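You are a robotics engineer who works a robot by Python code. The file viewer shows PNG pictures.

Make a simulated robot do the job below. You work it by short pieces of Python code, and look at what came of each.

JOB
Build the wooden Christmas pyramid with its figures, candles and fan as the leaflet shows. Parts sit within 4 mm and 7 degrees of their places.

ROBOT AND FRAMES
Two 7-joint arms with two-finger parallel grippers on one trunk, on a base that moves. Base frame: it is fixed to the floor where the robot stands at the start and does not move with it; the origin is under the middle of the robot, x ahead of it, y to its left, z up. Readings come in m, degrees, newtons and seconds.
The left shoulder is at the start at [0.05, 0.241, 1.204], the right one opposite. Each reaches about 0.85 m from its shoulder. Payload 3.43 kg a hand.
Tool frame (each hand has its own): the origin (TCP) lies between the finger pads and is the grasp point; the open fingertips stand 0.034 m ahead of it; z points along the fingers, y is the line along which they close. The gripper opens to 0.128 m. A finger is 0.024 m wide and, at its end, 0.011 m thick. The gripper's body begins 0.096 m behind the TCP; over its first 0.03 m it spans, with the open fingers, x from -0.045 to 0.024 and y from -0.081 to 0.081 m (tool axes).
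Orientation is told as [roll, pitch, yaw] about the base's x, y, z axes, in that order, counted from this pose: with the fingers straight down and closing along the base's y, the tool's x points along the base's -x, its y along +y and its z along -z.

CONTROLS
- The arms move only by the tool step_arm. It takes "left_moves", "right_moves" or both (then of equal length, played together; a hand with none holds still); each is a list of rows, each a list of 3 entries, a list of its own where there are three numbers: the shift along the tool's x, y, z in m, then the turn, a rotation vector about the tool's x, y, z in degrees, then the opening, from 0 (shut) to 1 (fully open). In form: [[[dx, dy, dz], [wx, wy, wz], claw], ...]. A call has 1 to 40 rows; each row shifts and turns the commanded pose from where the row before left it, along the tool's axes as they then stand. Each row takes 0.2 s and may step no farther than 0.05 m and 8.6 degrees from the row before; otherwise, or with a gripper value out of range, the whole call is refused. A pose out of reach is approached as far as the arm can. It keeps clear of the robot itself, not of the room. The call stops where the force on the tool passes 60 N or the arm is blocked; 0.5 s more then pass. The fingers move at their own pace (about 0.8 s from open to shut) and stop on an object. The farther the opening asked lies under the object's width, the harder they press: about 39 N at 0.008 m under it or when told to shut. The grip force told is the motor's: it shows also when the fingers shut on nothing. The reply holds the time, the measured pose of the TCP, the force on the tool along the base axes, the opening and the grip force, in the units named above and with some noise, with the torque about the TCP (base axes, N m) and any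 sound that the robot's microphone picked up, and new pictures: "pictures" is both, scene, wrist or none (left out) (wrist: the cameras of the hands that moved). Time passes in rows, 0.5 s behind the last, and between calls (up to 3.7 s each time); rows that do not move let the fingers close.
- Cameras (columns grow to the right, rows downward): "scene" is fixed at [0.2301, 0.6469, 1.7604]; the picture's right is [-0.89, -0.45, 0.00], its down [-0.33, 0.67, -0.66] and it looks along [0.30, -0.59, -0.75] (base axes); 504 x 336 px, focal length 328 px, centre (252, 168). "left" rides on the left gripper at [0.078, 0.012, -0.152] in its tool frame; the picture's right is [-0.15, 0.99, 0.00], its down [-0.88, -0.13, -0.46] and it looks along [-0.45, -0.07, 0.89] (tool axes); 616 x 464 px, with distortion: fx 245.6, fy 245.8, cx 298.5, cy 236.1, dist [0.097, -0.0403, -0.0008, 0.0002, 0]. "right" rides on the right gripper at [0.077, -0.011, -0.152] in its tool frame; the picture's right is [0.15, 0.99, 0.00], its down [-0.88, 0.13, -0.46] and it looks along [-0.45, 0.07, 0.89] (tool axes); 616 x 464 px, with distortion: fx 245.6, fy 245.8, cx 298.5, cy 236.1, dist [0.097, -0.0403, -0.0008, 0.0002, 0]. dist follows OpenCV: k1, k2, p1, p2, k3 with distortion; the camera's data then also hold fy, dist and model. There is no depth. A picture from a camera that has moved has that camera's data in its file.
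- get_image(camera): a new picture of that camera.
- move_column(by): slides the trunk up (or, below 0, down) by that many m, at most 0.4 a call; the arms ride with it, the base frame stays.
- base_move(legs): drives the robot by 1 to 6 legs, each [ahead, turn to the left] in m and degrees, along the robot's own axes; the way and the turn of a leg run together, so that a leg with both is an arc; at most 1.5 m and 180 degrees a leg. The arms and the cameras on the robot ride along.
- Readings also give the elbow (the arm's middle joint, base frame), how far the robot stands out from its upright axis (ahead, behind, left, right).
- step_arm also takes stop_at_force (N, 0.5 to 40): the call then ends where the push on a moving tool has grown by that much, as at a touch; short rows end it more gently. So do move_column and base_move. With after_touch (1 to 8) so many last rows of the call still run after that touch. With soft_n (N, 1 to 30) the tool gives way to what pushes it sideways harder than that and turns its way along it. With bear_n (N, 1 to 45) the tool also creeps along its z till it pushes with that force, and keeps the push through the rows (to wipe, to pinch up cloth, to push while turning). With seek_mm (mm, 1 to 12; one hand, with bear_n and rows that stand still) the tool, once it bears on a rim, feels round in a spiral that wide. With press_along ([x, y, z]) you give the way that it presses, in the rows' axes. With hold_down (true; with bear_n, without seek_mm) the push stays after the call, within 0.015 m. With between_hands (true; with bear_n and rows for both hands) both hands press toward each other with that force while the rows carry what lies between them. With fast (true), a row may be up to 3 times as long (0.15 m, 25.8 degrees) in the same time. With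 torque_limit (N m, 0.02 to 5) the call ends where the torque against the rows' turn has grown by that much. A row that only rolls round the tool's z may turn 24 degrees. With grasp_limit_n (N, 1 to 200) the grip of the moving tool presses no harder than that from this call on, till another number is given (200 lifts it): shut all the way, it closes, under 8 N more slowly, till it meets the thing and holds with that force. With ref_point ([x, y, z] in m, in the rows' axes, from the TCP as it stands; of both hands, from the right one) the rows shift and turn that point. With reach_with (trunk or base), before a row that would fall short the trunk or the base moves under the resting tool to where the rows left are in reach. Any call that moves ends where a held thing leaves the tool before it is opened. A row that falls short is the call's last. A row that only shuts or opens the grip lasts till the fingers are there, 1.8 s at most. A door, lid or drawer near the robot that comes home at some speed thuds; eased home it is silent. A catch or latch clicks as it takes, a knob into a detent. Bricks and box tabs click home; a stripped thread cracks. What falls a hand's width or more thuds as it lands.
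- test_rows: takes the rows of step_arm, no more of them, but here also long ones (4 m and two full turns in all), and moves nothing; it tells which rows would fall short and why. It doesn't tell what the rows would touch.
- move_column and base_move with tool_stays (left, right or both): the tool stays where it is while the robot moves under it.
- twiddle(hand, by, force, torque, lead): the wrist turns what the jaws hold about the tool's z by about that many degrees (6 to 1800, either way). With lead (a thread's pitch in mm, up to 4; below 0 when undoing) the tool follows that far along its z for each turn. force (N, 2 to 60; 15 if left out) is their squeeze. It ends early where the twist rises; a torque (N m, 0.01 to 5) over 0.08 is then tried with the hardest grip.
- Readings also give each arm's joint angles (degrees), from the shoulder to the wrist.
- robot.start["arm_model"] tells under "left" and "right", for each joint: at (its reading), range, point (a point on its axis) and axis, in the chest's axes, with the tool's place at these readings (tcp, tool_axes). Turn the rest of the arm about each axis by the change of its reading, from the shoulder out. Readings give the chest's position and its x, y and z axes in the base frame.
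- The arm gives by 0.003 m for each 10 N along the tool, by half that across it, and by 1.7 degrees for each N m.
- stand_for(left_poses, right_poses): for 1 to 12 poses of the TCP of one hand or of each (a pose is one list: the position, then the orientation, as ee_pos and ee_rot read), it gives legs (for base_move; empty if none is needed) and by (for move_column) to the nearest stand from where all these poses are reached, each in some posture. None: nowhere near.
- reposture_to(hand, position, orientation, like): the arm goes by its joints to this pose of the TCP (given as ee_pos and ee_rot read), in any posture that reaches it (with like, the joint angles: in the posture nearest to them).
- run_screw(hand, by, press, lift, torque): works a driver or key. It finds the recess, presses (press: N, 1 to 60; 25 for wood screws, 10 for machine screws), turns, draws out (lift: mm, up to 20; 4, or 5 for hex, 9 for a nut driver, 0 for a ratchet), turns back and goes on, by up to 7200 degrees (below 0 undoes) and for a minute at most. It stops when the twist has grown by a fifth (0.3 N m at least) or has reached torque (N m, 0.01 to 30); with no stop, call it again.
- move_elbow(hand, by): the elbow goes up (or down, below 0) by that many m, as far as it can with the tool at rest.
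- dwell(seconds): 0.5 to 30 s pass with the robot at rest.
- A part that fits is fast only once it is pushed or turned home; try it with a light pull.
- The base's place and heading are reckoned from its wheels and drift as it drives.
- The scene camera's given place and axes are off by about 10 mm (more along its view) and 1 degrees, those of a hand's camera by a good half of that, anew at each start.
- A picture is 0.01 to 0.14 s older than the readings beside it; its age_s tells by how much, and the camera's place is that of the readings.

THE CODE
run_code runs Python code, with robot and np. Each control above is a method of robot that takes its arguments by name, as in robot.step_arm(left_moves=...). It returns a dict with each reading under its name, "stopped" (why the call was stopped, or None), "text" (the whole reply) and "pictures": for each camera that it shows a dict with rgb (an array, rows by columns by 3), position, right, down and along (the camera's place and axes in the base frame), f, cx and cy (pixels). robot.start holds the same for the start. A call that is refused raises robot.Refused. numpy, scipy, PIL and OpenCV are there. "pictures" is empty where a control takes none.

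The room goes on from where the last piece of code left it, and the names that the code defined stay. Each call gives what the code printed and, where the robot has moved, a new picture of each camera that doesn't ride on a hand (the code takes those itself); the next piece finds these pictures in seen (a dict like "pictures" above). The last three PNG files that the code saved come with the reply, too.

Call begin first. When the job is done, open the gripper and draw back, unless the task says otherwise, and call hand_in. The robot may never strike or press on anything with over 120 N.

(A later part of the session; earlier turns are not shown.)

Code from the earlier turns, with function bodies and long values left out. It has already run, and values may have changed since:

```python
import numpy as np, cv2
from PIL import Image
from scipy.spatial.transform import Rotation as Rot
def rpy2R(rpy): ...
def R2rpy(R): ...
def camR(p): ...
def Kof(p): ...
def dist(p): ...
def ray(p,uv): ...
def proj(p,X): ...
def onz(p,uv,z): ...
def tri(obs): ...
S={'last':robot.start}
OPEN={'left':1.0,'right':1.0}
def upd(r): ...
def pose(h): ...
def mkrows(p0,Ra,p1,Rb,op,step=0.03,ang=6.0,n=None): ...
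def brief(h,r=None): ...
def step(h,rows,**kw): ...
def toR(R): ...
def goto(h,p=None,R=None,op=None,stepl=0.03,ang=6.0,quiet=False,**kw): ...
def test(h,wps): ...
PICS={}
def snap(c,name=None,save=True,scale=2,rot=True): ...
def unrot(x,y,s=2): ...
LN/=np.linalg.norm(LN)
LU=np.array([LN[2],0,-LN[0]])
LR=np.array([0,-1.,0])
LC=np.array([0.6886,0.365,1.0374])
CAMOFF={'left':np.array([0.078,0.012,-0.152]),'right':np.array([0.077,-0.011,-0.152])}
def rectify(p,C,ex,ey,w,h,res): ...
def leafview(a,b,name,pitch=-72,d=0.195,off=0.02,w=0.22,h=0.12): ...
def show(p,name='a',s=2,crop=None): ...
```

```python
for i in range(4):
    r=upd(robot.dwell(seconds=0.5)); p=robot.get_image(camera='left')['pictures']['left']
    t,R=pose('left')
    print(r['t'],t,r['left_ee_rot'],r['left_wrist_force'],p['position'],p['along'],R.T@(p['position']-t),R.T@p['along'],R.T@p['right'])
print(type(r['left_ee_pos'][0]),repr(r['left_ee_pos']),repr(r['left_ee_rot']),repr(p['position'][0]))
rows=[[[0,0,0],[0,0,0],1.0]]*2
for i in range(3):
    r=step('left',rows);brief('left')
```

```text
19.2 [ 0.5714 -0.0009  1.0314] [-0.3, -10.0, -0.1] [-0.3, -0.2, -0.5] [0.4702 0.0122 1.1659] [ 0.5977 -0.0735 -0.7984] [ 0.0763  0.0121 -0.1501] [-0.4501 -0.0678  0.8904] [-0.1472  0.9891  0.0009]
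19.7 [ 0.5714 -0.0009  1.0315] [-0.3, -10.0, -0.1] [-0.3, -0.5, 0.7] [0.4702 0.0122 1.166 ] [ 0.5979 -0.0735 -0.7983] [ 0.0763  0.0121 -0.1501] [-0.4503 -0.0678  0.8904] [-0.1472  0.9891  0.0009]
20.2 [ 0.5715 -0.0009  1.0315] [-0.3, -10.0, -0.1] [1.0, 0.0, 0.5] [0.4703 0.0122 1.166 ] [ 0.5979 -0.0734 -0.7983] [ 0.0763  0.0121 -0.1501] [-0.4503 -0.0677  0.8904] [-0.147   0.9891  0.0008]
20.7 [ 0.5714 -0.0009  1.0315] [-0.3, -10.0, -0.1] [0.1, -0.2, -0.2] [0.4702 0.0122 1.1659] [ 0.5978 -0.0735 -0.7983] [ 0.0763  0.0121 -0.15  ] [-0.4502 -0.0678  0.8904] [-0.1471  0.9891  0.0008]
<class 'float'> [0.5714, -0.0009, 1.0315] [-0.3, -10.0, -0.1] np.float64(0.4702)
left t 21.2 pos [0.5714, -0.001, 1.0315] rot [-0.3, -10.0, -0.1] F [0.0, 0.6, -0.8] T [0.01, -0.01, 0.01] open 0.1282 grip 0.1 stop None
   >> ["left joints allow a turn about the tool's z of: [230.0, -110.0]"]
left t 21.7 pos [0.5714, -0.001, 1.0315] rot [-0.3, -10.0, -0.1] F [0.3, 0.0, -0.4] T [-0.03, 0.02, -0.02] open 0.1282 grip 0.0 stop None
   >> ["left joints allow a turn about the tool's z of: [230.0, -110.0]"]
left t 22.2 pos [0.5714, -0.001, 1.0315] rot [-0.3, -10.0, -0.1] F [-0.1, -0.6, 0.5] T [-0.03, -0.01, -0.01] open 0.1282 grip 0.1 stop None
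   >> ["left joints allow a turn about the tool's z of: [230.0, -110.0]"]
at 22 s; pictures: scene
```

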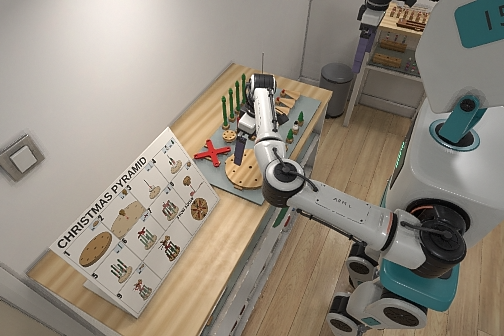

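```python
def errof(h,p,R):
    t,Rm=pose(h); return (np.array(p)-t)*1000,np.degrees(Rot.from_matrix(R@Rm.T).as_rotvec())
def settle(s=0.5): return upd(robot.dwell(seconds=s))
def fine(h,p,R,tol=0.25,atol=0.15,n=5,verbose=False,**kw):
    R=toR(R)
    for i in range(n):
        e,a=errof(h,p,R)
        if verbose: print('  err',e,a)
        if np.linalg.norm(e)<tol and np.linalg.norm(a)<atol: break
        p0,Ra=pose(h)
        r=step(h,mkrows(p0,Ra,p,R,OPEN[h])+[[[0,0,0],[0,0,0],OPEN[h]]],**kw)
        if r['stopped']: brief(h);break
    return errof(h,p,R)
def snap(c,name=None):
    if c!='scene': settle()
    p=robot.get_image(camera=c)['pictures'][c]
    if c!='scene':
        p['tcp'],p['R']=pose(c); p['open']=S['last'][c+'_opening']; p['q']=S['last'][c+'_joint angles']
    p['cam']=c
    if name: PICS[name]=p
    return p
for i,(pp,rr) in enumerate([([0.57,0.0,1.0],[0,0,0]),([0.57,0.0,1.0],[0,-40,0]),([0.55,0.02,1.02],[0,-25,-45])]):
    goto('left',pp,rr,quiet=True); fine('left',pp,rr,verbose=True)
    p=snap('left',f'cL{i}'); print(p['R'].T@(p['position']-p['tcp']),p['R'].T@p['along'],p['R'].T@p['right'],p['q'])
    show(p,f'v{i}')
```

```text
err [1.1 1.1 2.7] [ 0.2991 -0.5005  0.1987]
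  err [-0.2 -0.8 -1.3] [-0.301   0.3992 -0.301 ]
  err [-0.5  0.6  0.2] [-0.1     0.0002  0.2   ]
  err [ 0.2 -1.2  1. ] [-0.0998  0.1002  0.1999]
  err [-0.3 -1.  -1.1] [ 0.2013 -0.4995 -0.3009]
[ 0.0765  0.013  -0.1521] [-0.4481 -0.0666  0.8914] [-0.1465  0.9892  0.0004] [91.3, -1.7, -84.9, 47.9, 87.2, -94.6, 49.3]
  err [-1.5 -2.6  1.3] [0.3819 0.201  0.0221]
  err [-0.1  0.3 -3.2] [-0.1534 -0.2    -0.1283]
  err [ 0.7 -0.2  0.4] [-0.1534 -0.0999 -0.0284]
  err [-1.1 -0.1  1.7] [ 0.4589  0.1016 -0.0139]
  err [ 0.6  0.4 -0.3] [-0.0767 -0.2    -0.0641]
[ 0.0775  0.0101 -0.1522] [-0.4501 -0.0687  0.8903] [-0.1483  0.9889  0.0013] [94.1, 12.7, -98.0, 95.2, 52.7, -79.4, 88.6]
  err [ 1.7 -1.  -0.9] [ 0.1987 -0.0579  0.3847]
  err [-0.8  0.6 -0.9] [-0.2234 -0.4828 -0.3163]
  err [0.7 0.7 0.9] [0.0777 0.2053 0.1576]
  err [-0.5 -0.2 -0.3] [0.0777 0.2053 0.1576]
  err [-1.1  0.4  0. ] [ 0.1287 -0.1276 -0.4155]
[ 0.0773  0.0131 -0.1505] [-0.4503 -0.0675  0.8903] [-0.1459  0.9894  0.0013] [95.6, 25.6, -91.3, 91.4, 85.6, -67.6, 22.4]
at 37 s; pictures: scene, v0.png, v1.png, v2.png
```

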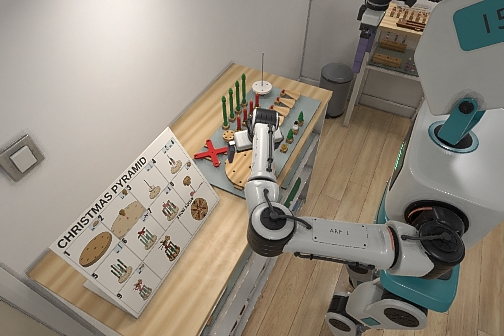

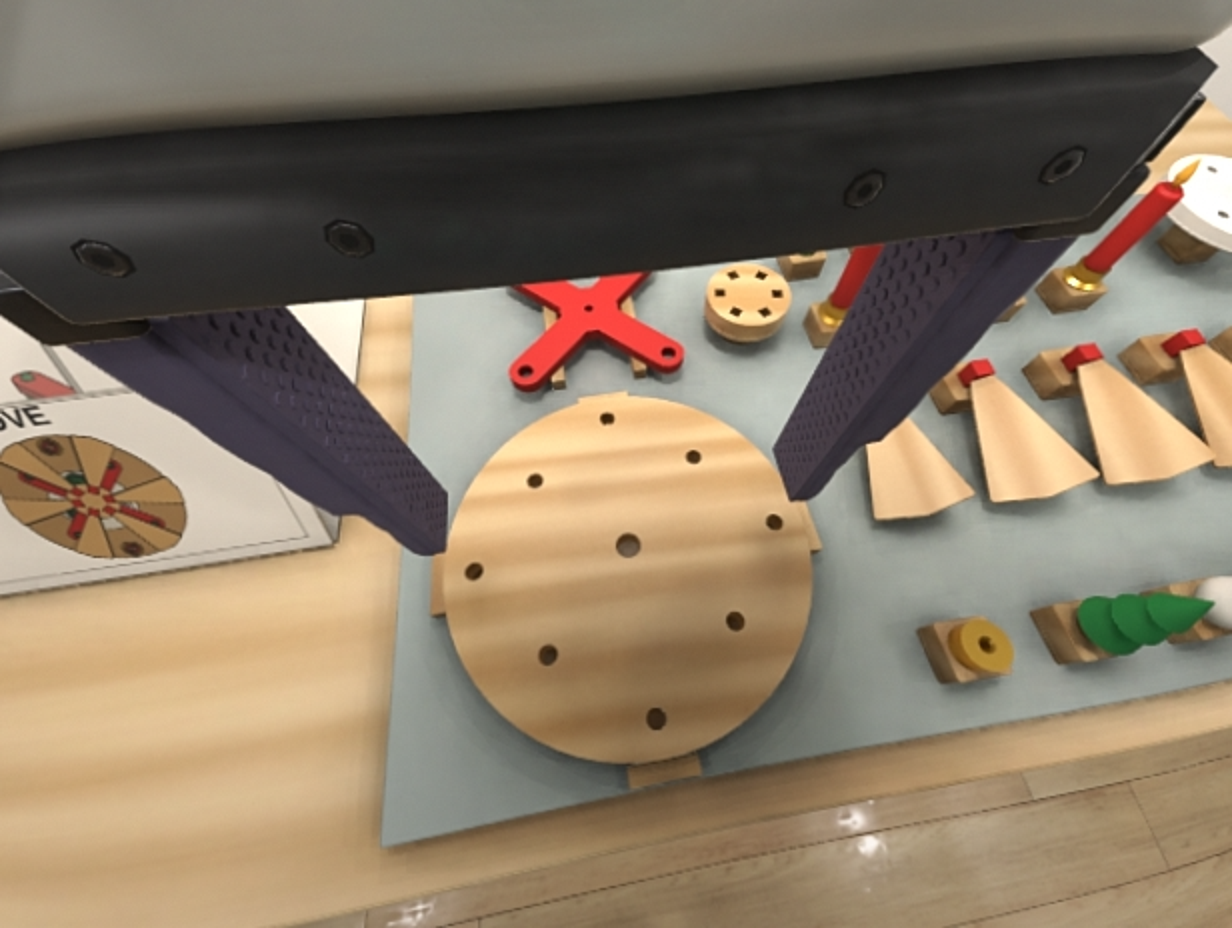

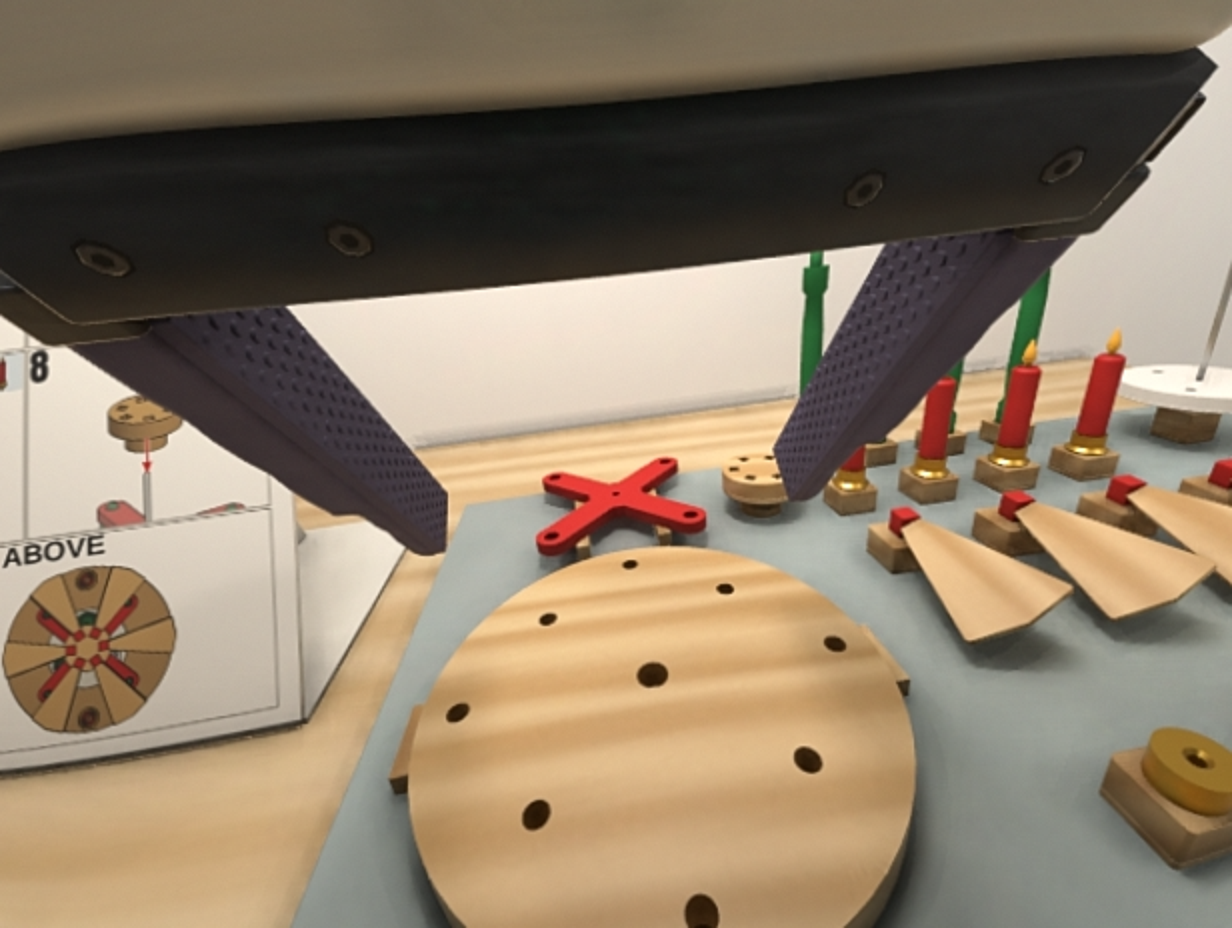

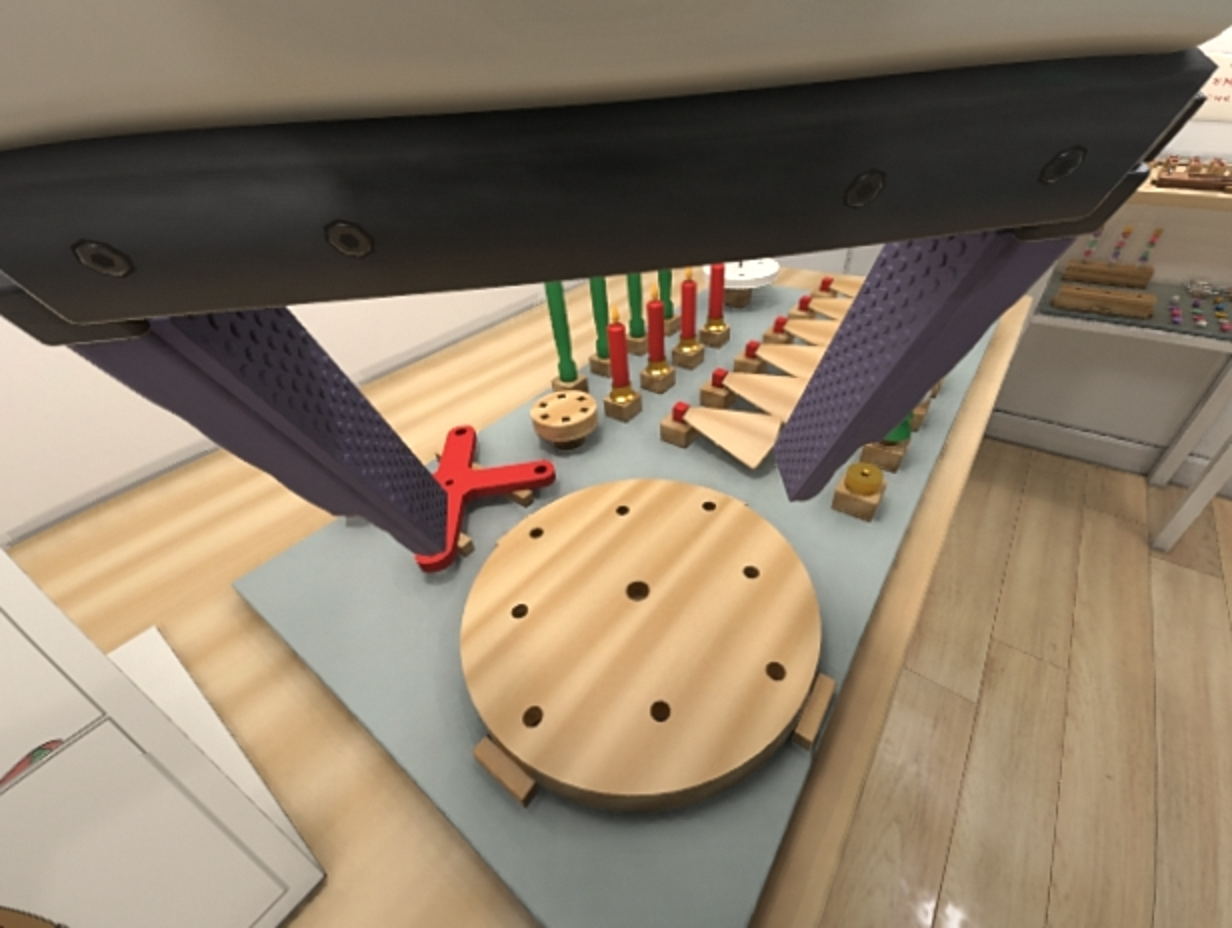

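```python
def orth(M):
    u,_,vt=np.linalg.svd(M);return u@vt
def mount_est(h):
    ps=[p for p in PICS.values() if p['cam']==h and 'q' in p]
    t=np.array([p['R'].T@(p['position']-p['tcp']) for p in ps]);Rm=orth(sum(p['R'].T@camR(p) for p in ps))
    return t.mean(0),Rm,t.std(0),len(ps)
MOUNT={'left':(np.array([0.0776,0.012,-0.1518]),mount_est('left')[1])}
def tool_from_pic(p):
    t,Rm=MOUNT[p['cam']];R=orth(camR(p))@Rm.T;return p['position']-R@t,R
def campose(h):
    p=robot.get_image(camera=h)['pictures'][h];p['cam']=h;return tool_from_pic(p)
CMD={'left':campose('left')}
def mv(h,p=None,R=None,op=None,stepl=0.03,ang=6.0,quiet=True,n=None,**kw):
    p0,Ra=CMD[h]
    p=p0 if p is None else np.array(p,float)
    R=Ra if R is None else toR(R)
    if op is not None: OPEN[h]=op
    r=step(h,mkrows(p0,Ra,p,R,OPEN[h],stepl,ang,n),**kw)
    CMD[h]=(p,R)
    if r['stopped']: CMD[h]=campose(h)
    if not quiet or r['stopped']: brief(h,r)
    return r
def dpose(a,b): return (a[0]-b[0])*1000,np.degrees(Rot.from_matrix(a[1]@b[1].T).as_rotvec())
views=[([0.55,0.0,1.03],[0,-5,-80]),([0.53,0.0,1.03],[15,-10,-30]),([0.56,0.0,1.02],[-20,-15,0]),([0.54,0.0,1.02],[0,-20,35]),([0.55,0.0,1.02],[0,10,20]),([0.56,0.0,1.0],[0,-55,-10]),([0.57,0.0,0.98],[0,-20,0])]
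for i,(pp,rr) in enumerate(views):
    mv('left',pp,rr)
    p=snap('left',f'cL{i+3}'); tf=tool_from_pic(p)
    print('cam-cmd',*dpose(tf,CMD['left']),' read-cmd',*dpose(pose('left'),CMD['left']),p['q'])
print(mount_est('left'))
W=np.vstack([np.hstack([PICS[f'cL{i+3+3*j}']['rgb'][::-1,::-1] for i in range(3)]) for j in range(2)])
Image.fromarray(W).save('a.png')
```

```text
cam-cmd [-0.7554 -1.4861  1.9149] [-0.0511  0.1187 -0.2257]  read-cmd [-1.9 -1.5  1.3] [ 0.0641  0.2135 -0.1173] [97.7, 5.6, -89.7, 60.2, 98.4, -90.4, -25.2]
cam-cmd [ 0.0741 -2.0125  1.1565] [ 0.345  -0.0013 -0.1653]  read-cmd [-2.  -2.7  1.2] [ 0.3209  0.1607 -0.1658] [104.1, 3.9, -98.7, 77.5, 87.7, -89.0, 43.9]
cam-cmd [ 0.2034 -1.0135  1.4448] [ 0.4001  0.301  -0.0085]  read-cmd [-2.6 -1.1  2.2] [ 0.2904  0.3997 -0.0234] [94.9, 21.2, -89.7, 83.4, 91.0, -68.5, 60.2]
cam-cmd [-0.0608 -0.7066  0.4434] [0.4926 0.0459 0.0117]  read-cmd [-1.2 -1.4  1.2] [ 0.2883  0.0792 -0.0971] [103.2, 0.8, -100.6, 72.9, 86.4, -89.9, 105.9]
cam-cmd [-0.1472 -1.6458 -0.154 ] [ 0.3323  0.2497 -0.1548]  read-cmd [-1.6 -1.9  0.1] [ 0.3016  0.3226 -0.0701] [95.5, -3.5, -89.5, 39.6, 102.4, -99.1, 64.3]
cam-cmd [ 1.1325 -0.6551  0.2671] [ 0.3168  0.2102 -0.1215]  read-cmd [-1.6 -2.   1.4] [ 0.3369  0.2437 -0.1912] [100.2, 16.8, -111.8, 109.0, 34.8, -70.0, 101.6]
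cam-cmd [-0.2278  0.4768  1.5446] [ 0.4567  0.1643 -0.1611]  read-cmd [-1.7 -1.7  1.2] [ 0.4707  0.1988 -0.1298] [98.3, 8.2, -101.2, 77.3, 81.3, -75.4, 71.1]
(array([ 0.0768,  0.0126, -0.1511]), array([[-0.1472, -0.8806, -0.4505],
       [ 0.9891, -0.131 , -0.067 ],
       [-0.0001, -0.4555,  0.8903]]), array([0.0007, 0.0012, 0.001 ]), 10)
at 55 s; pictures: scene, a.png
```

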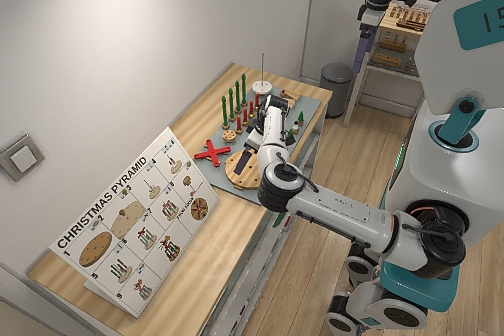

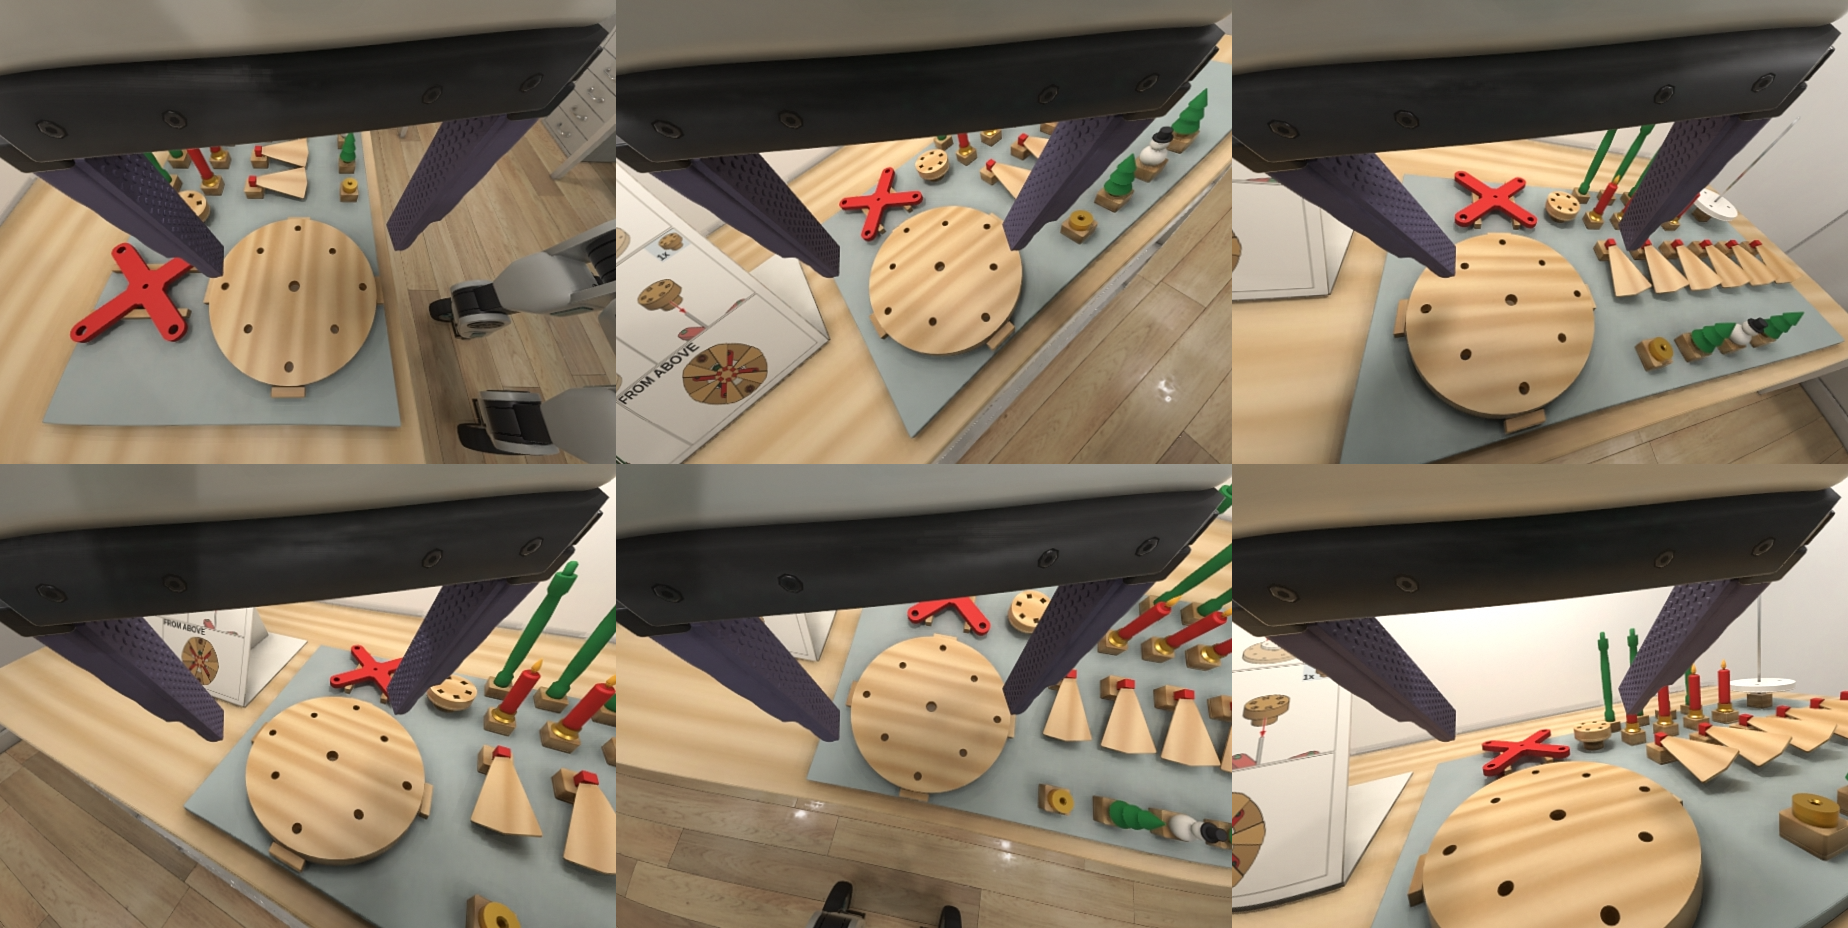

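```python
from scipy.optimize import least_squares
from scipy import ndimage as ndi
EX=np.array([0,-1.,0]);EY=np.array([1.,0,0])
def sample(p,X):
    sh=X.shape[:-1];uv=proj(p,X.reshape(-1,3)).reshape(-1,2)
    img=p['rgb'].astype(np.float32)
    out=np.stack([ndi.map_coordinates(img[...,c],[uv[:,1],uv[:,0]],order=1,cval=np.nan) for c in range(3)],-1)
    return out.reshape(*sh,3)
def blobs(p):
    g=p['rgb'][...,0].astype(np.float32)
    bg=cv2.morphologyEx(g,cv2.MORPH_CLOSE,cv2.getStructuringElement(cv2.MORPH_ELLIPSE,(27,27)))
    m=(g<0.68*bg)&(bg>120);lab,n=ndi.label(m);out=[]
    for i,sl in enumerate(ndi.find_objects(lab)):
        mm=lab[sl]==i+1
        if 8<mm.sum()<420 and mm.mean()>0.55:
            cy,cx=ndi.center_of_mass(mm);out.append((cx+sl[1].start,cy+sl[0].start))
    return np.array(out)
def fit_hole(p,C,r,ch=0,verbose=False):
    # radial edge (dark inside -> bright outside) on the level plane through C
    C=np.array(C,float)
    for it in range(3):
        th=np.linspace(0,2*np.pi,36,endpoint=False);rs=np.linspace(0.25*r,1.75*r,61)
        D=np.stack([np.cos(th),np.sin(th),0*th],-1)
        v=sample(p,C+D[:,None]*rs[None,:,None])[...,ch]
        if np.isnan(v).any(): return None
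        g=ndi.gaussian_filter1d(v,2.0,axis=1,order=1);g=np.clip(g,0,None)
        w=np.clip(g-0.4*g.max(1,keepdims=True),0,None)
        re=(w*rs).sum(1)/(w.sum(1)+1e-9)
        f=least_squares(lambda x:(x[0]*D[:,0]+x[1]*D[:,1]+x[2]-re)*1000,[0,0,r],loss='soft_l1',f_scale=0.15)
        C=C+[f.x[0],f.x[1],0]
    return C,f.x[2],np.sqrt(np.mean(f.fun**2))
p=PICS['cL0']
H0=np.array([onz(p,unrot(*q),0.905) for q in [(628,545),(607,418),(535,481),(474,571),(548,655),(656,719),(735,621),(774,522),(693,457)]])
print(H0,np.linalg.norm(H0-H0[0],axis=1))
OBS=[]
for i in range(10):
    p=PICS[f'cL{i}'];b=blobs(p);pr=proj(p,H0)
    best=None
    for q in b[np.linalg.norm(b-pr[0],axis=1)<30]:
        d=np.linalg.norm((pr+q-pr[0])[:,None]-b[None],axis=2).min(1);sc=np.minimum(d,8).sum()
        if best is None or sc<best[0]: best=(sc,q-pr[0])
    d=np.linalg.norm((pr+best[1])[:,None]-b[None],axis=2);res=[]
    for k in range(9):
        if d[k].min()<9:
            f=fit_hole(p,onz(p,b[d[k].argmin()],0.905),0.0055 if k==0 else 0.004)
            if f: OBS.append((f'cL{i}',k,proj(p,f[0])));res.append((round(f[1]*1000,2),round(f[2],2)))
    print(i,best[1],res)
```

```text
[[ 0.5659  0.0029  0.905 ]
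 [ 0.6429  0.0041  0.905 ]
 [ 0.609   0.0478  0.905 ]
 [ 0.5648  0.08    0.905 ]
 [ 0.5209  0.0465  0.905 ]
 [ 0.4887  0.002   0.905 ]
 [ 0.5223 -0.0417  0.905 ]
 [ 0.5668 -0.0738  0.905 ]
 [ 0.6102 -0.0403  0.905 ]] [0.     0.077  0.0622 0.0771 0.0626 0.0772 0.0624 0.0768 0.0619]
0 [ 0.1378 -0.1391] [(np.float64(6.33), np.float64(0.07)), (np.float64(4.06), np.float64(0.21)), (np.float64(4.1), np.float64(0.07)), (np.float64(4.25), np.float64(0.05)), (np.float64(4.26), np.float64(0.07)), (np.float64(4.19), np.float64(0.11)), (np.float64(4.28), np.float64(0.08)), (np.float64(4.21), np.float64(0.12)), (np.float64(4.14), np.float64(0.13))]
1 [-2.7654 -0.6746] [(np.float64(6.22), np.float64(0.11)), (np.float64(4.02), np.float64(0.13)), (np.float64(4.08), np.float64(0.12)), (np.float64(4.18), np.float64(0.08)), (np.float64(4.29), np.float64(0.03)), (np.float64(4.29), np.float64(0.05)), (np.float64(4.18), np.float64(0.06)), (np.float64(4.06), np.float64(0.16))]
2 [4.7484 2.6202] [(np.float64(6.08), np.float64(0.1)), (np.float64(3.93), np.float64(0.09)), (np.float64(4.15), np.float64(0.11)), (np.float64(4.25), np.float64(0.07)), (np.float64(4.22), np.float64(0.06)), (np.float64(4.22), np.float64(0.06)), (np.float64(4.05), np.float64(0.1)), (np.float64(4.02), np.float64(0.16)), (np.float64(3.98), np.float64(0.16))]
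3 [9.3339 3.7548] [(np.float64(6.36), np.float64(0.09)), (np.float64(4.11), np.float64(0.08)), (np.float64(4.25), np.float64(0.08)), (np.float64(4.33), np.float64(0.06)), (np.float64(4.33), np.float64(0.09)), (np.float64(4.28), np.float64(0.11)), (np.float64(4.16), np.float64(0.15)), (np.float64(4.05), np.float64(0.1)), (np.float64(4.11), np.float64(0.12))]
4 [3.292  4.1763] [(np.float64(6.19), np.float64(0.11)), (np.float64(3.99), np.float64(0.1)), (np.float64(4.04), np.float64(0.13)), (np.float64(4.14), np.float64(0.12)), (np.float64(4.15), np.float64(0.05)), (np.float64(4.3), np.float64(0.1)), (np.float64(4.14), np.float64(0.06)), (np.float64(4.03), np.float64(0.14)), (np.float64(4.09), np.float64(0.14))]
5 [0.4908 0.5714] [(np.float64(6.19), np.float64(0.09)), (np.float64(4.01), np.float64(0.11)), (np.float64(4.07), np.float64(0.12)), (np.float64(4.19), np.float64(0.08)), (np.float64(4.22), np.float64(0.07)), (np.float64(4.25), np.float64(0.05)), (np.float64(4.16), np.float64(0.08)), (np.float64(3.97), np.float64(0.06)), (np.float64(3.89), np.float64(0.08))]
6 [-1.0673 -3.2374] [(np.float64(6.23), np.float64(0.09)), (np.float64(4.08), np.float64(0.12)), (np.float64(4.0), np.float64(0.17)), (np.float64(4.09), np.float64(0.08)), (np.float64(4.11), np.float64(0.05)), (np.float64(4.25), np.float64(0.07)), (np.float64(4.24), np.float64(0.08)), (np.float64(4.22), np.float64(0.06)), (np.float64(4.0), np.float64(0.09))]
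7 [-1.1821 -0.7134] [(np.float64(6.29), np.float64(0.08)), (np.float64(3.98), np.float64(0.09)), (np.float64(4.16), np.float64(0.12)), (np.float64(4.2), np.float64(0.09)), (np.float64(4.23), np.float64(0.07)), (np.float64(4.2), np.float64(0.09)), (np.float64(4.22), np.float64(0.1)), (np.float64(4.19), np.float64(0.1)), (np.float64(4.18), np.float64(0.11))]
8 [ 1.0842 -0.3205] [(np.float64(6.12), np.float64(0.07)), (np.float64(3.82), np.float64(0.15)), (np.float64(3.92), np.float64(0.15)), (np.float64(4.17), np.float64(0.08)), (np.float64(4.24), np.float64(0.05)), (np.float64(4.22), np.float64(0.05)), (np.float64(4.09), np.float64(0.1)), (np.float64(3.85), np.float64(0.11))]
9 [1.208  1.2579] [(np.float64(6.31), np.float64(0.06)), (np.float64(4.15), np.float64(0.11)), (np.float64(4.17), np.float64(0.1)), (np.float64(4.27), np.float64(0.06)), (np.float64(4.34), np.float64(0.05)), (np.float64(4.4), np.float64(0.07)), (np.float64(4.32), np.float64(0.07)), (np.float64(4.18), np.float64(0.06)), (np.float64(4.14), np.float64(0.11))]
at 55 s; pictures: none, as the robot has not moved
```

```python
def withmount(p,M,src='read'):
    t,R=(p['tcp'],p['R']) if src=='read' else tool_from_pic(p)
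    Rc=R@M[1];q=dict(p);q['position']=t+R@M[0];q['right'],q['down'],q['along']=Rc.T
    return q
def plate_pts(x):
    c=np.array(x[:3]);a=x[3]+np.arange(8)*np.pi/4;rr=np.where(np.arange(8)%2==0,x[4],x[5])
    return np.vstack([c,c+np.stack([rr*np.cos(a),rr*np.sin(a),0*a],-1)])
def BA(OBS,h,src,intr=False):
    names=sorted(set(o[0] for o in OBS))
    def res(x):
        M=(MOUNT[h][0]+x[6:9],MOUNT[h][1]@Rot.from_rotvec(x[9:12]).as_matrix());Hh=plate_pts(x[:6]);out=[]
        for n in names:
            q=withmount(PICS[n],M,src)
            if intr: q['f']*=1+x[12];q['fy']*=1+x[12];q['cx']+=x[13];q['cy']+=x[14]
            oo=[o for o in OBS if o[0]==n]
            out.append((proj(q,Hh[[o[1] for o in oo]])-np.array([o[2] for o in oo])).ravel())
        return np.concatenate(out)
    x0=np.r_[0.565,0.003,0.905,0,0.077,0.062,np.zeros(9 if intr else 6)]
    f=least_squares(res,x0,x_scale='jac');sd=np.sqrt(np.diag(np.linalg.inv(f.jac.T@f.jac)))*f.fun.std()
    print(src,intr,'rms',f.fun.std(),'\n',f.x,'\n',sd);return f
for src in ['read','cam']:
    for intr in [False,True]: f=BA(OBS,'left',src,intr)
```

```text
read False rms 0.40934045304980216 
 [ 0.5677 -0.0048  0.9075  0.0123  0.0747  0.0606 -0.0029 -0.0063  0.006  -0.0077 -0.003   0.0017] 
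 [0.0001 0.0001 0.0004 0.0013 0.0003 0.0003 0.0004 0.0004 0.0007 0.0014 0.0012 0.0014]
read True rms 0.4006271768662582 
 [ 0.5677 -0.0048  0.9074  0.0119  0.0747  0.0606 -0.0029 -0.0061  0.0058 -0.0094 -0.0088  0.0005 -0.0004 -1.3036  0.4332] 
 [0.0001 0.0001 0.0004 0.0013 0.0003 0.0003 0.0005 0.0004 0.0009 0.0043 0.0025 0.0014 0.0033 0.4955 1.0405]
cam False rms 0.7976274800967138 
 [ 0.5689 -0.0046  0.9071  0.0098  0.0746  0.0605 -0.0039 -0.0069  0.0057 -0.0022 -0.0034  0.003 ] 
 [0.0002 0.0002 0.0008 0.0025 0.0006 0.0005 0.0009 0.0007 0.0013 0.0027 0.0023 0.0027]
cam True rms 0.794304238803451 
 [ 0.569  -0.0046  0.907   0.0097  0.0748  0.0606 -0.0044 -0.0071  0.007   0.0023 -0.0006  0.0038 -0.0061  0.6708 -1.3897] 
 [0.0002 0.0002 0.0008 0.0026 0.0006 0.0005 0.0011 0.0007 0.0019 0.0085 0.0049 0.0028 0.0066 0.9792 2.0439]
at 55 s; pictures: none, as the robot has not moved
```

```python
f=BA(OBS,'left','read')
MC={'left':(MOUNT['left'][0]+f.x[6:9],MOUNT['left'][1]@Rot.from_rotvec(f.x[9:12]).as_matrix())}
PL=f.x[:6].copy();HOLES=plate_pts(PL)
def mv(h,p=None,R=None,op=None,stepl=0.03,ang=6.0,quiet=True,n=None,**kw):
    p0,Ra=CMD[h]
    p=p0 if p is None else np.array(p,float)
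    R=Ra if R is None else toR(R)
    if op is not None: OPEN[h]=op
    r=step(h,mkrows(p0,Ra,p,R,OPEN[h],stepl,ang,n),**kw)
    CMD[h]=(p,R)
    if not quiet or r['stopped']: brief(h,r)
    if r['stopped']: settle();CMD[h]=pose(h)
    return r
settle();CMD['left']=pose('left');CMD['right']=pose('right')
mv('left',[0.52,0.05,1.08],[0,-20,0]);mv('left',[0.45,0.3,1.1],[0,-20,0],quiet=False)
test('right',[([0.45,-0.15,1.2],[0,-10,0]),([0.55,-0.02,1.06],[0,-15,0]),([0.55,-0.02,1.02],[0,-15,80]),([0.55,-0.02,1.02],[0,-50,40]),([0.55,-0.02,1.02],[0,0,-20])])
```

```text
read False rms 0.40934045304980216 
 [ 0.5677 -0.0048  0.9075  0.0123  0.0747  0.0606 -0.0029 -0.0063  0.006  -0.0077 -0.003   0.0017] 
 [0.0001 0.0001 0.0004 0.0013 0.0003 0.0003 0.0004 0.0004 0.0007 0.0014 0.0012 0.0014]
left t 59.2 pos [0.4512, 0.299, 1.0998] rot [-0.3, -20.3, -0.2] F [-0.8, 0.3, -0.2] T [0.04, 0.0, 0.01] open 0.1282 grip 0.1 stop None
   >> ["left joints allow a turn about the tool's z of: [220.0, -120.0]"]
15 right hand would fall short: row 3, 4, 5, 6, 7, 8, 9, 10, 11, 12, 13, 14, 15 (row 3: joint 2 at its end (1 is at the shoulder); short by 0.084 m and 2.0 degrees; another posture of the arm reaches the last pose; with reach_with the robot looks for a place from which the rows are in reach)
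at 59 s; pictures: scene
```

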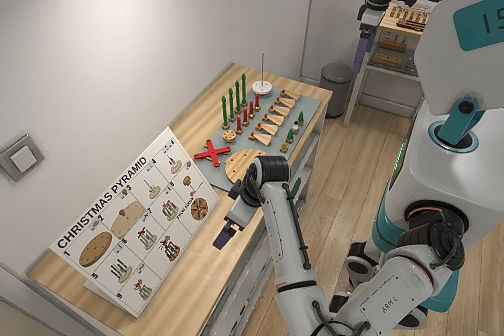

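```python
AM=robot.start['arm_model']
def fk(h,q,chest=None):
    m=AM[h];R=np.eye(3);t=np.zeros(3);pts=[];axs=[]
    for i in range(7):
        a=np.array(m['axis'][i]);a=a/np.linalg.norm(a);pt=np.array(m['point'][i])
        pts.append(R@pt+t);axs.append(R@a)
        Ri=Rot.from_rotvec(a*np.radians(q[i]-m['at'][i])).as_matrix()
        t=t+R@(pt-Ri@pt);R=R@Ri
    c=np.array(S['last']['chest position']) if chest is None else np.array(chest)
    return R@np.array(m['tcp'])+t+c,R@np.array(m['tool_axes']).T,np.array(pts)+c,np.array(axs)
def ik(h,p,R,q0,chest=None,w=0.002):
    R=toR(R);rg=np.array(AM[h]['range']);q0=np.clip(np.array(q0,float),rg[:,0]+3.1,rg[:,1]-3.1)
    def res(q):
        t,Rq,_,_=fk(h,q,chest)
        return np.r_[(t-p)*1000,np.degrees(Rot.from_matrix(Rq@R.T).as_rotvec())*3,w*(q-q0)]
    f=least_squares(res,q0,bounds=(rg[:,0]+3,rg[:,1]-3));return f.x,np.linalg.norm(f.fun[:6])
for h in ['left','right']:
    t,R,pts,_=fk(h,S['last'][h+'_joint angles']);print(h,t,pose(h)[0],R2rpy(R));print(pts)
ql=S['last']['left_joint angles'];print(ql)
for sg in [(1,1,-1,1,-1,1,-1),(1,1,-1,1,-1,-1,-1),(1,1,1,1,1,1,1)]:
    t,R,pts,_=fk('right',np.array(ql)*sg);print(sg,t,R2rpy(R))
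```

```text
left [0.4503 0.3006 1.0998] [0.4512 0.299  1.0998] [ -0.2494 -20.3093  -0.2305]
[[0.05   0.1766 1.1991]
 [0.05   0.241  1.1991]
 [0.0817 0.3272 1.2139]
 [0.1731 0.5207 1.2547]
 [0.2454 0.4594 1.2799]
 [0.3684 0.3019 1.3211]
 [0.3874 0.3016 1.2695]]
right [ 0.3464 -0.3722  1.2193] [ 0.3462 -0.3721  1.2184] [ 0.0479 -0.027  -0.0516]
[[ 0.05   -0.1769  1.1991]
 [ 0.05   -0.2413  1.1991]
 [ 0.0558 -0.3201  1.2481]
 [ 0.0871 -0.4983  1.3696]
 [ 0.1735 -0.4684  1.4051]
 [ 0.3463 -0.3724  1.4553]
 [ 0.3464 -0.3723  1.4003]]
[115.0, 67.9, -94.7, 118.5, 91.6, -88.6, 50.3]
(1, 1, -1, 1, -1, 1, -1) [-0.0113 -0.5076  0.8846] [  18.1274   22.1662 -131.6351]
(1, 1, -1, 1, -1, -1, -1) [-0.2435 -0.5352  1.2944] [-151.9395  -13.9407  -59.4604]
(1, 1, 1, 1, 1, 1, 1) [ 0.4502 -0.301   1.0996] [  0.259  -20.301    0.2057]
at 59 s; pictures: none, as the robot has not moved
```

```python
q,e=ik('right',np.array([0.42,-0.28,1.2]),[0,-15,0],[120,55,-95,110,95,-88,50]);print(q,e)
r=upd(robot.reposture_to(hand='right',position=[0.42,-0.28,1.2],orientation=[0,-15,0],like=list(map(float,q))));brief('right');print(r['right_joint angles'])
settle();CMD['right']=pose('right')
test('right',[([0.5,-0.1,1.12],[0,-10,0]),([0.55,-0.02,1.06],[0,-15,0]),([0.55,-0.02,1.02],[0,-15,80]),([0.55,-0.02,1.02],[0,-50,40]),([0.55,-0.02,1.02],[0,0,-20])])
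```

```text
[ 127.9492   59.0546  -91.7512  109.0933  107.2843 -102.9287   51.8122] 2.317752128704104e-05
right t 65.2 pos [0.4198, -0.2797, 1.2004] rot [0.0, -15.1, -0.3] F [-0.1, 0.5, 0.7] T [-0.03, -0.02, 0.0] open 0.1279 grip 0.0 stop None
[125.0, 59.0, -87.8, 109.0, 106.2, -104.7, 52.6]
14 every row is in reach
at 66 s; pictures: scene
```

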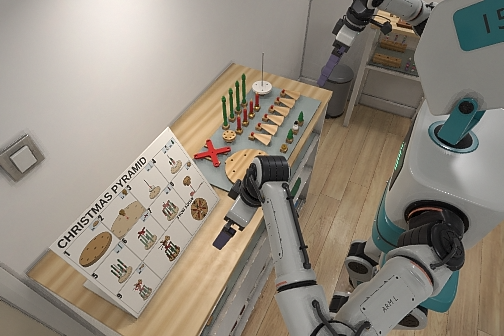

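```python
mv('right',[0.5,-0.1,1.12],[0,-10,0])
views=[([0.56,-0.01,1.02],[0,-10,0]),([0.56,-0.01,1.0],[0,-45,0]),([0.56,-0.01,1.0],[0,-50,40]),([0.56,-0.01,1.02],[0,-20,80]),([0.54,-0.01,1.02],[-15,-10,30]),([0.55,-0.01,1.02],[15,-15,0]),([0.54,-0.01,1.02],[0,-20,-35]),([0.55,-0.01,1.02],[0,8,-20]),([0.57,-0.01,0.98],[0,-20,10])]
for i,(pp,rr) in enumerate(views):
    mv('right',pp,rr)
    p=snap('right',f'cR{i}')
    print('read-cmd',*dpose(pose('right'),CMD['right']),p['q'])
print(mount_est('right'))
W=np.vstack([np.hstack([PICS[f'cR{i+3*j}']['rgb'][::-1,::-1] for i in range(3)]) for j in range(3)])
Image.fromarray(W).save('a.png')
```

```text
read-cmd [-1.9  2.8 -0.3] [-0.0983  0.3001 -0.1171] [101.5, 6.9, -97.9, 68.5, 94.6, -83.5, 61.3]
read-cmd [-2.1  1.7 -1.1] [0.0707 0.2001 0.1706] [104.8, 12.2, -112.0, 102.2, 53.3, -71.9, 101.9]
read-cmd [-0.9  0.6  0.4] [0.1627 0.0058 0.0533] [108.0, 30.1, -120.3, 108.2, 47.2, -30.8, 69.6]
read-cmd [-2.  -0.8  0.1] [ 0.1313  0.1675 -0.0314] [106.0, 16.3, -108.9, 71.3, 120.1, -64.6, -32.1]
read-cmd [-1.1 -1.3 -1.7] [0.3058 0.0614 0.1524] [121.9, -2.3, -127.2, 77.7, 113.9, -65.8, 38.5]
read-cmd [-1.   0.7 -1.6] [ 0.097   0.1998 -0.1743] [118.7, 14.2, -123.8, 86.0, 116.7, -48.4, 58.1]
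read-cmd [-1.3  0.4 -0.9] [0.0375 0.2178 0.066 ] [121.3, -4.9, -127.0, 75.2, 113.2, -69.5, 102.5]
read-cmd [-2.1  0.5 -1.3] [ 0.1371  0.3758 -0.1   ] [105.9, -2.0, -114.9, 46.0, 126.6, -87.7, 62.4]
read-cmd [-1.8  2.5 -1.3] [0.1678 0.1311 0.0682] [113.2, 6.4, -123.4, 80.7, 101.7, -54.9, 60.1]
(array([ 0.0782, -0.0114, -0.1523]), array([[ 0.1464, -0.8805, -0.4508],
       [ 0.9892,  0.1298,  0.0677],
       [-0.0011, -0.4558,  0.8901]]), array([0.0005, 0.0004, 0.0006]), 9)
at 89 s; pictures: scene, a.png
```

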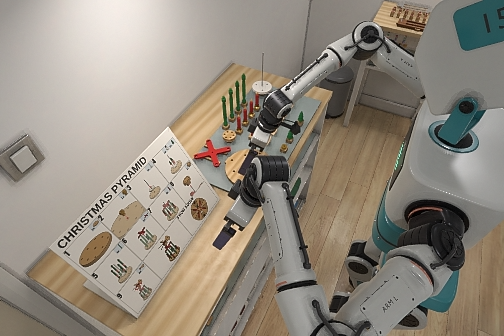

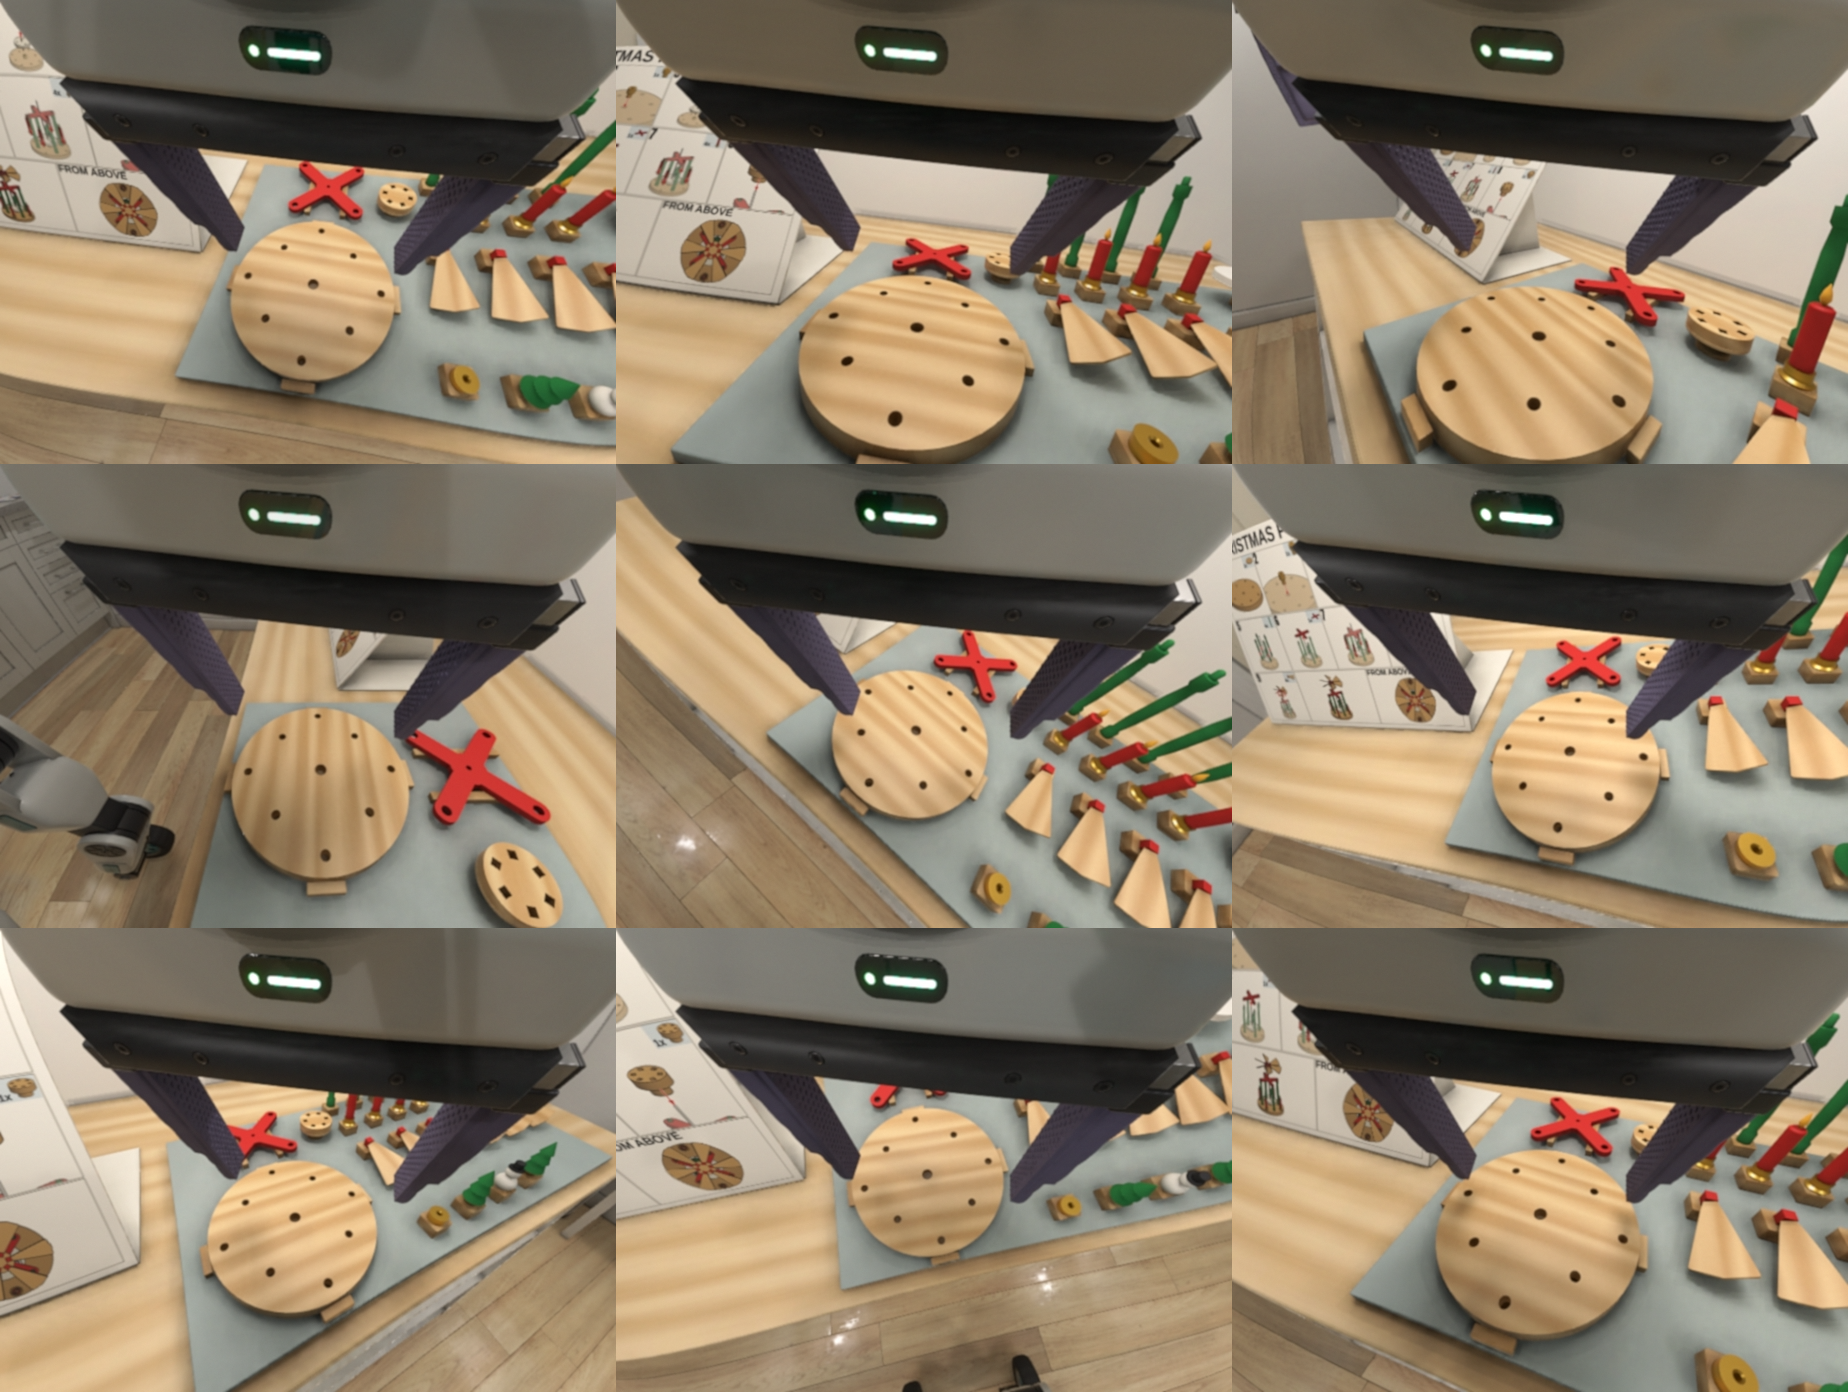

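```python
MOUNT['right']=mount_est('right')[:2]
def plate_obs(p,ks=range(9),Hh=None,tol=9):
    Hh=HOLES if Hh is None else Hh
    b=blobs(p);pr=proj(p,Hh);best=None
    for k0 in ks:
      for q in b[np.linalg.norm(b-pr[k0],axis=1)<25]:
        d=np.linalg.norm((pr+q-pr[k0])[list(ks)][:,None]-b[None],axis=2).min(1);sc=np.minimum(d,8).sum()
        if best is None or sc<best[0]: best=(sc,q-pr[k0])
    d=np.linalg.norm((pr+best[1])[:,None]-b[None],axis=2);out=[]
    for k in ks:
        if d[k].min()<tol:
            f=fit_hole(p,onz(p,b[d[k].argmin()],Hh[0,2]),0.006 if k==0 else 0.004)
            if f and f[2]<0.3: out.append((k,proj(p,f[0])))
    return out
OBSR=[]
for i in range(9):
    o=plate_obs(PICS[f'cR{i}']);print(i,len(o));OBSR+=[(f'cR{i}',k,uv) for k,uv in o]
fr=BA(OBSR,'right','read');BA(OBSR,'right','cam');BA(OBSR,'right','read',True)
MC['right']=(MOUNT['right'][0]+fr.x[6:9],MOUNT['right'][1]@Rot.from_rotvec(fr.x[9:12]).as_matrix())
def cal(p): return withmount(p,MC[p['cam']])
for OB in (OBS,OBSR):
  for n in sorted(set(o[0] for o in OB)):
    q=cal(PICS[n]);oo=[o for o in OB if o[0]==n]
    d=np.array([onz(q,o[2],HOLES[0,2])-HOLES[o[1]] for o in oo])*1000
    print(n,d.mean(0)[:2],d.std(0)[:2])
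```

```text
0 9
1 9
2 9
3 9
4 9
5 9
6 9
7 9
8 9
read False rms 0.5019890935508331 
 [ 0.5678 -0.0042  0.909   0.0139  0.0729  0.0591 -0.     -0.0051 -0.0038 -0.0128  0.0156  0.0037] 
 [0.0002 0.0001 0.0008 0.002  0.0006 0.0005 0.0009 0.0005 0.0014 0.0018 0.0015 0.0019]
cam False rms 0.3792188676329533 
 [ 0.5675 -0.0036  0.9101  0.0074  0.0726  0.0589 -0.0028 -0.0026 -0.0047 -0.0025  0.0091  0.0058] 
 [0.0001 0.0001 0.0006 0.0015 0.0005 0.0004 0.0006 0.0004 0.001  0.0014 0.0012 0.0014]
read True rms 0.49564558276536524 
 [ 0.5678 -0.0042  0.9091  0.0133  0.0728  0.059   0.0006 -0.005  -0.0052 -0.0197  0.0103  0.003   0.0054 -1.2039  1.9281] 
 [0.0002 0.0001 0.0008 0.002  0.0006 0.0005 0.001  0.0005 0.0016 0.0062 0.0037 0.002  0.0042 0.7566 1.4942]
cL0 [-0.3643 -0.2895] [0.1122 0.1462]
cL1 [0.0895 0.9114] [0.1179 0.1317]
cL2 [0.0948 0.43  ] [0.0953 0.0868]
cL3 [0.1484 0.0748] [0.0586 0.0658]
cL4 [ 0.1435 -0.64  ] [0.1628 0.1462]
cL5 [-0.3303 -0.0587] [0.1256 0.1388]
cL6 [0.2768 0.1928] [0.0513 0.0603]
cL7 [-0.0658 -0.0358] [0.131  0.1315]
cL8 [ 0.0005 -0.5544] [0.1882 0.2462]
cL9 [ 0.1784 -0.2704] [0.0518 0.1063]
cR0 [0.6789 0.168 ] [0.866  0.9434]
cR1 [0.7259 1.0908] [0.7465 0.8727]
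cR2 [2.4673 2.6709] [0.4876 0.5197]
cR3 [-0.0751  1.2929] [0.6947 0.625 ]
cR4 [0.5622 0.7463] [0.7869 0.7159]
cR5 [1.6533 0.9622] [0.758  0.7676]
cR6 [1.3525 0.097 ] [0.5386 0.6771]
cR7 [0.2724 0.5443] [0.7742 0.8521]
cR8 [1.5537 1.6127] [0.5955 0.6694]
at 89 s; pictures: none, as the robot has not moved
```

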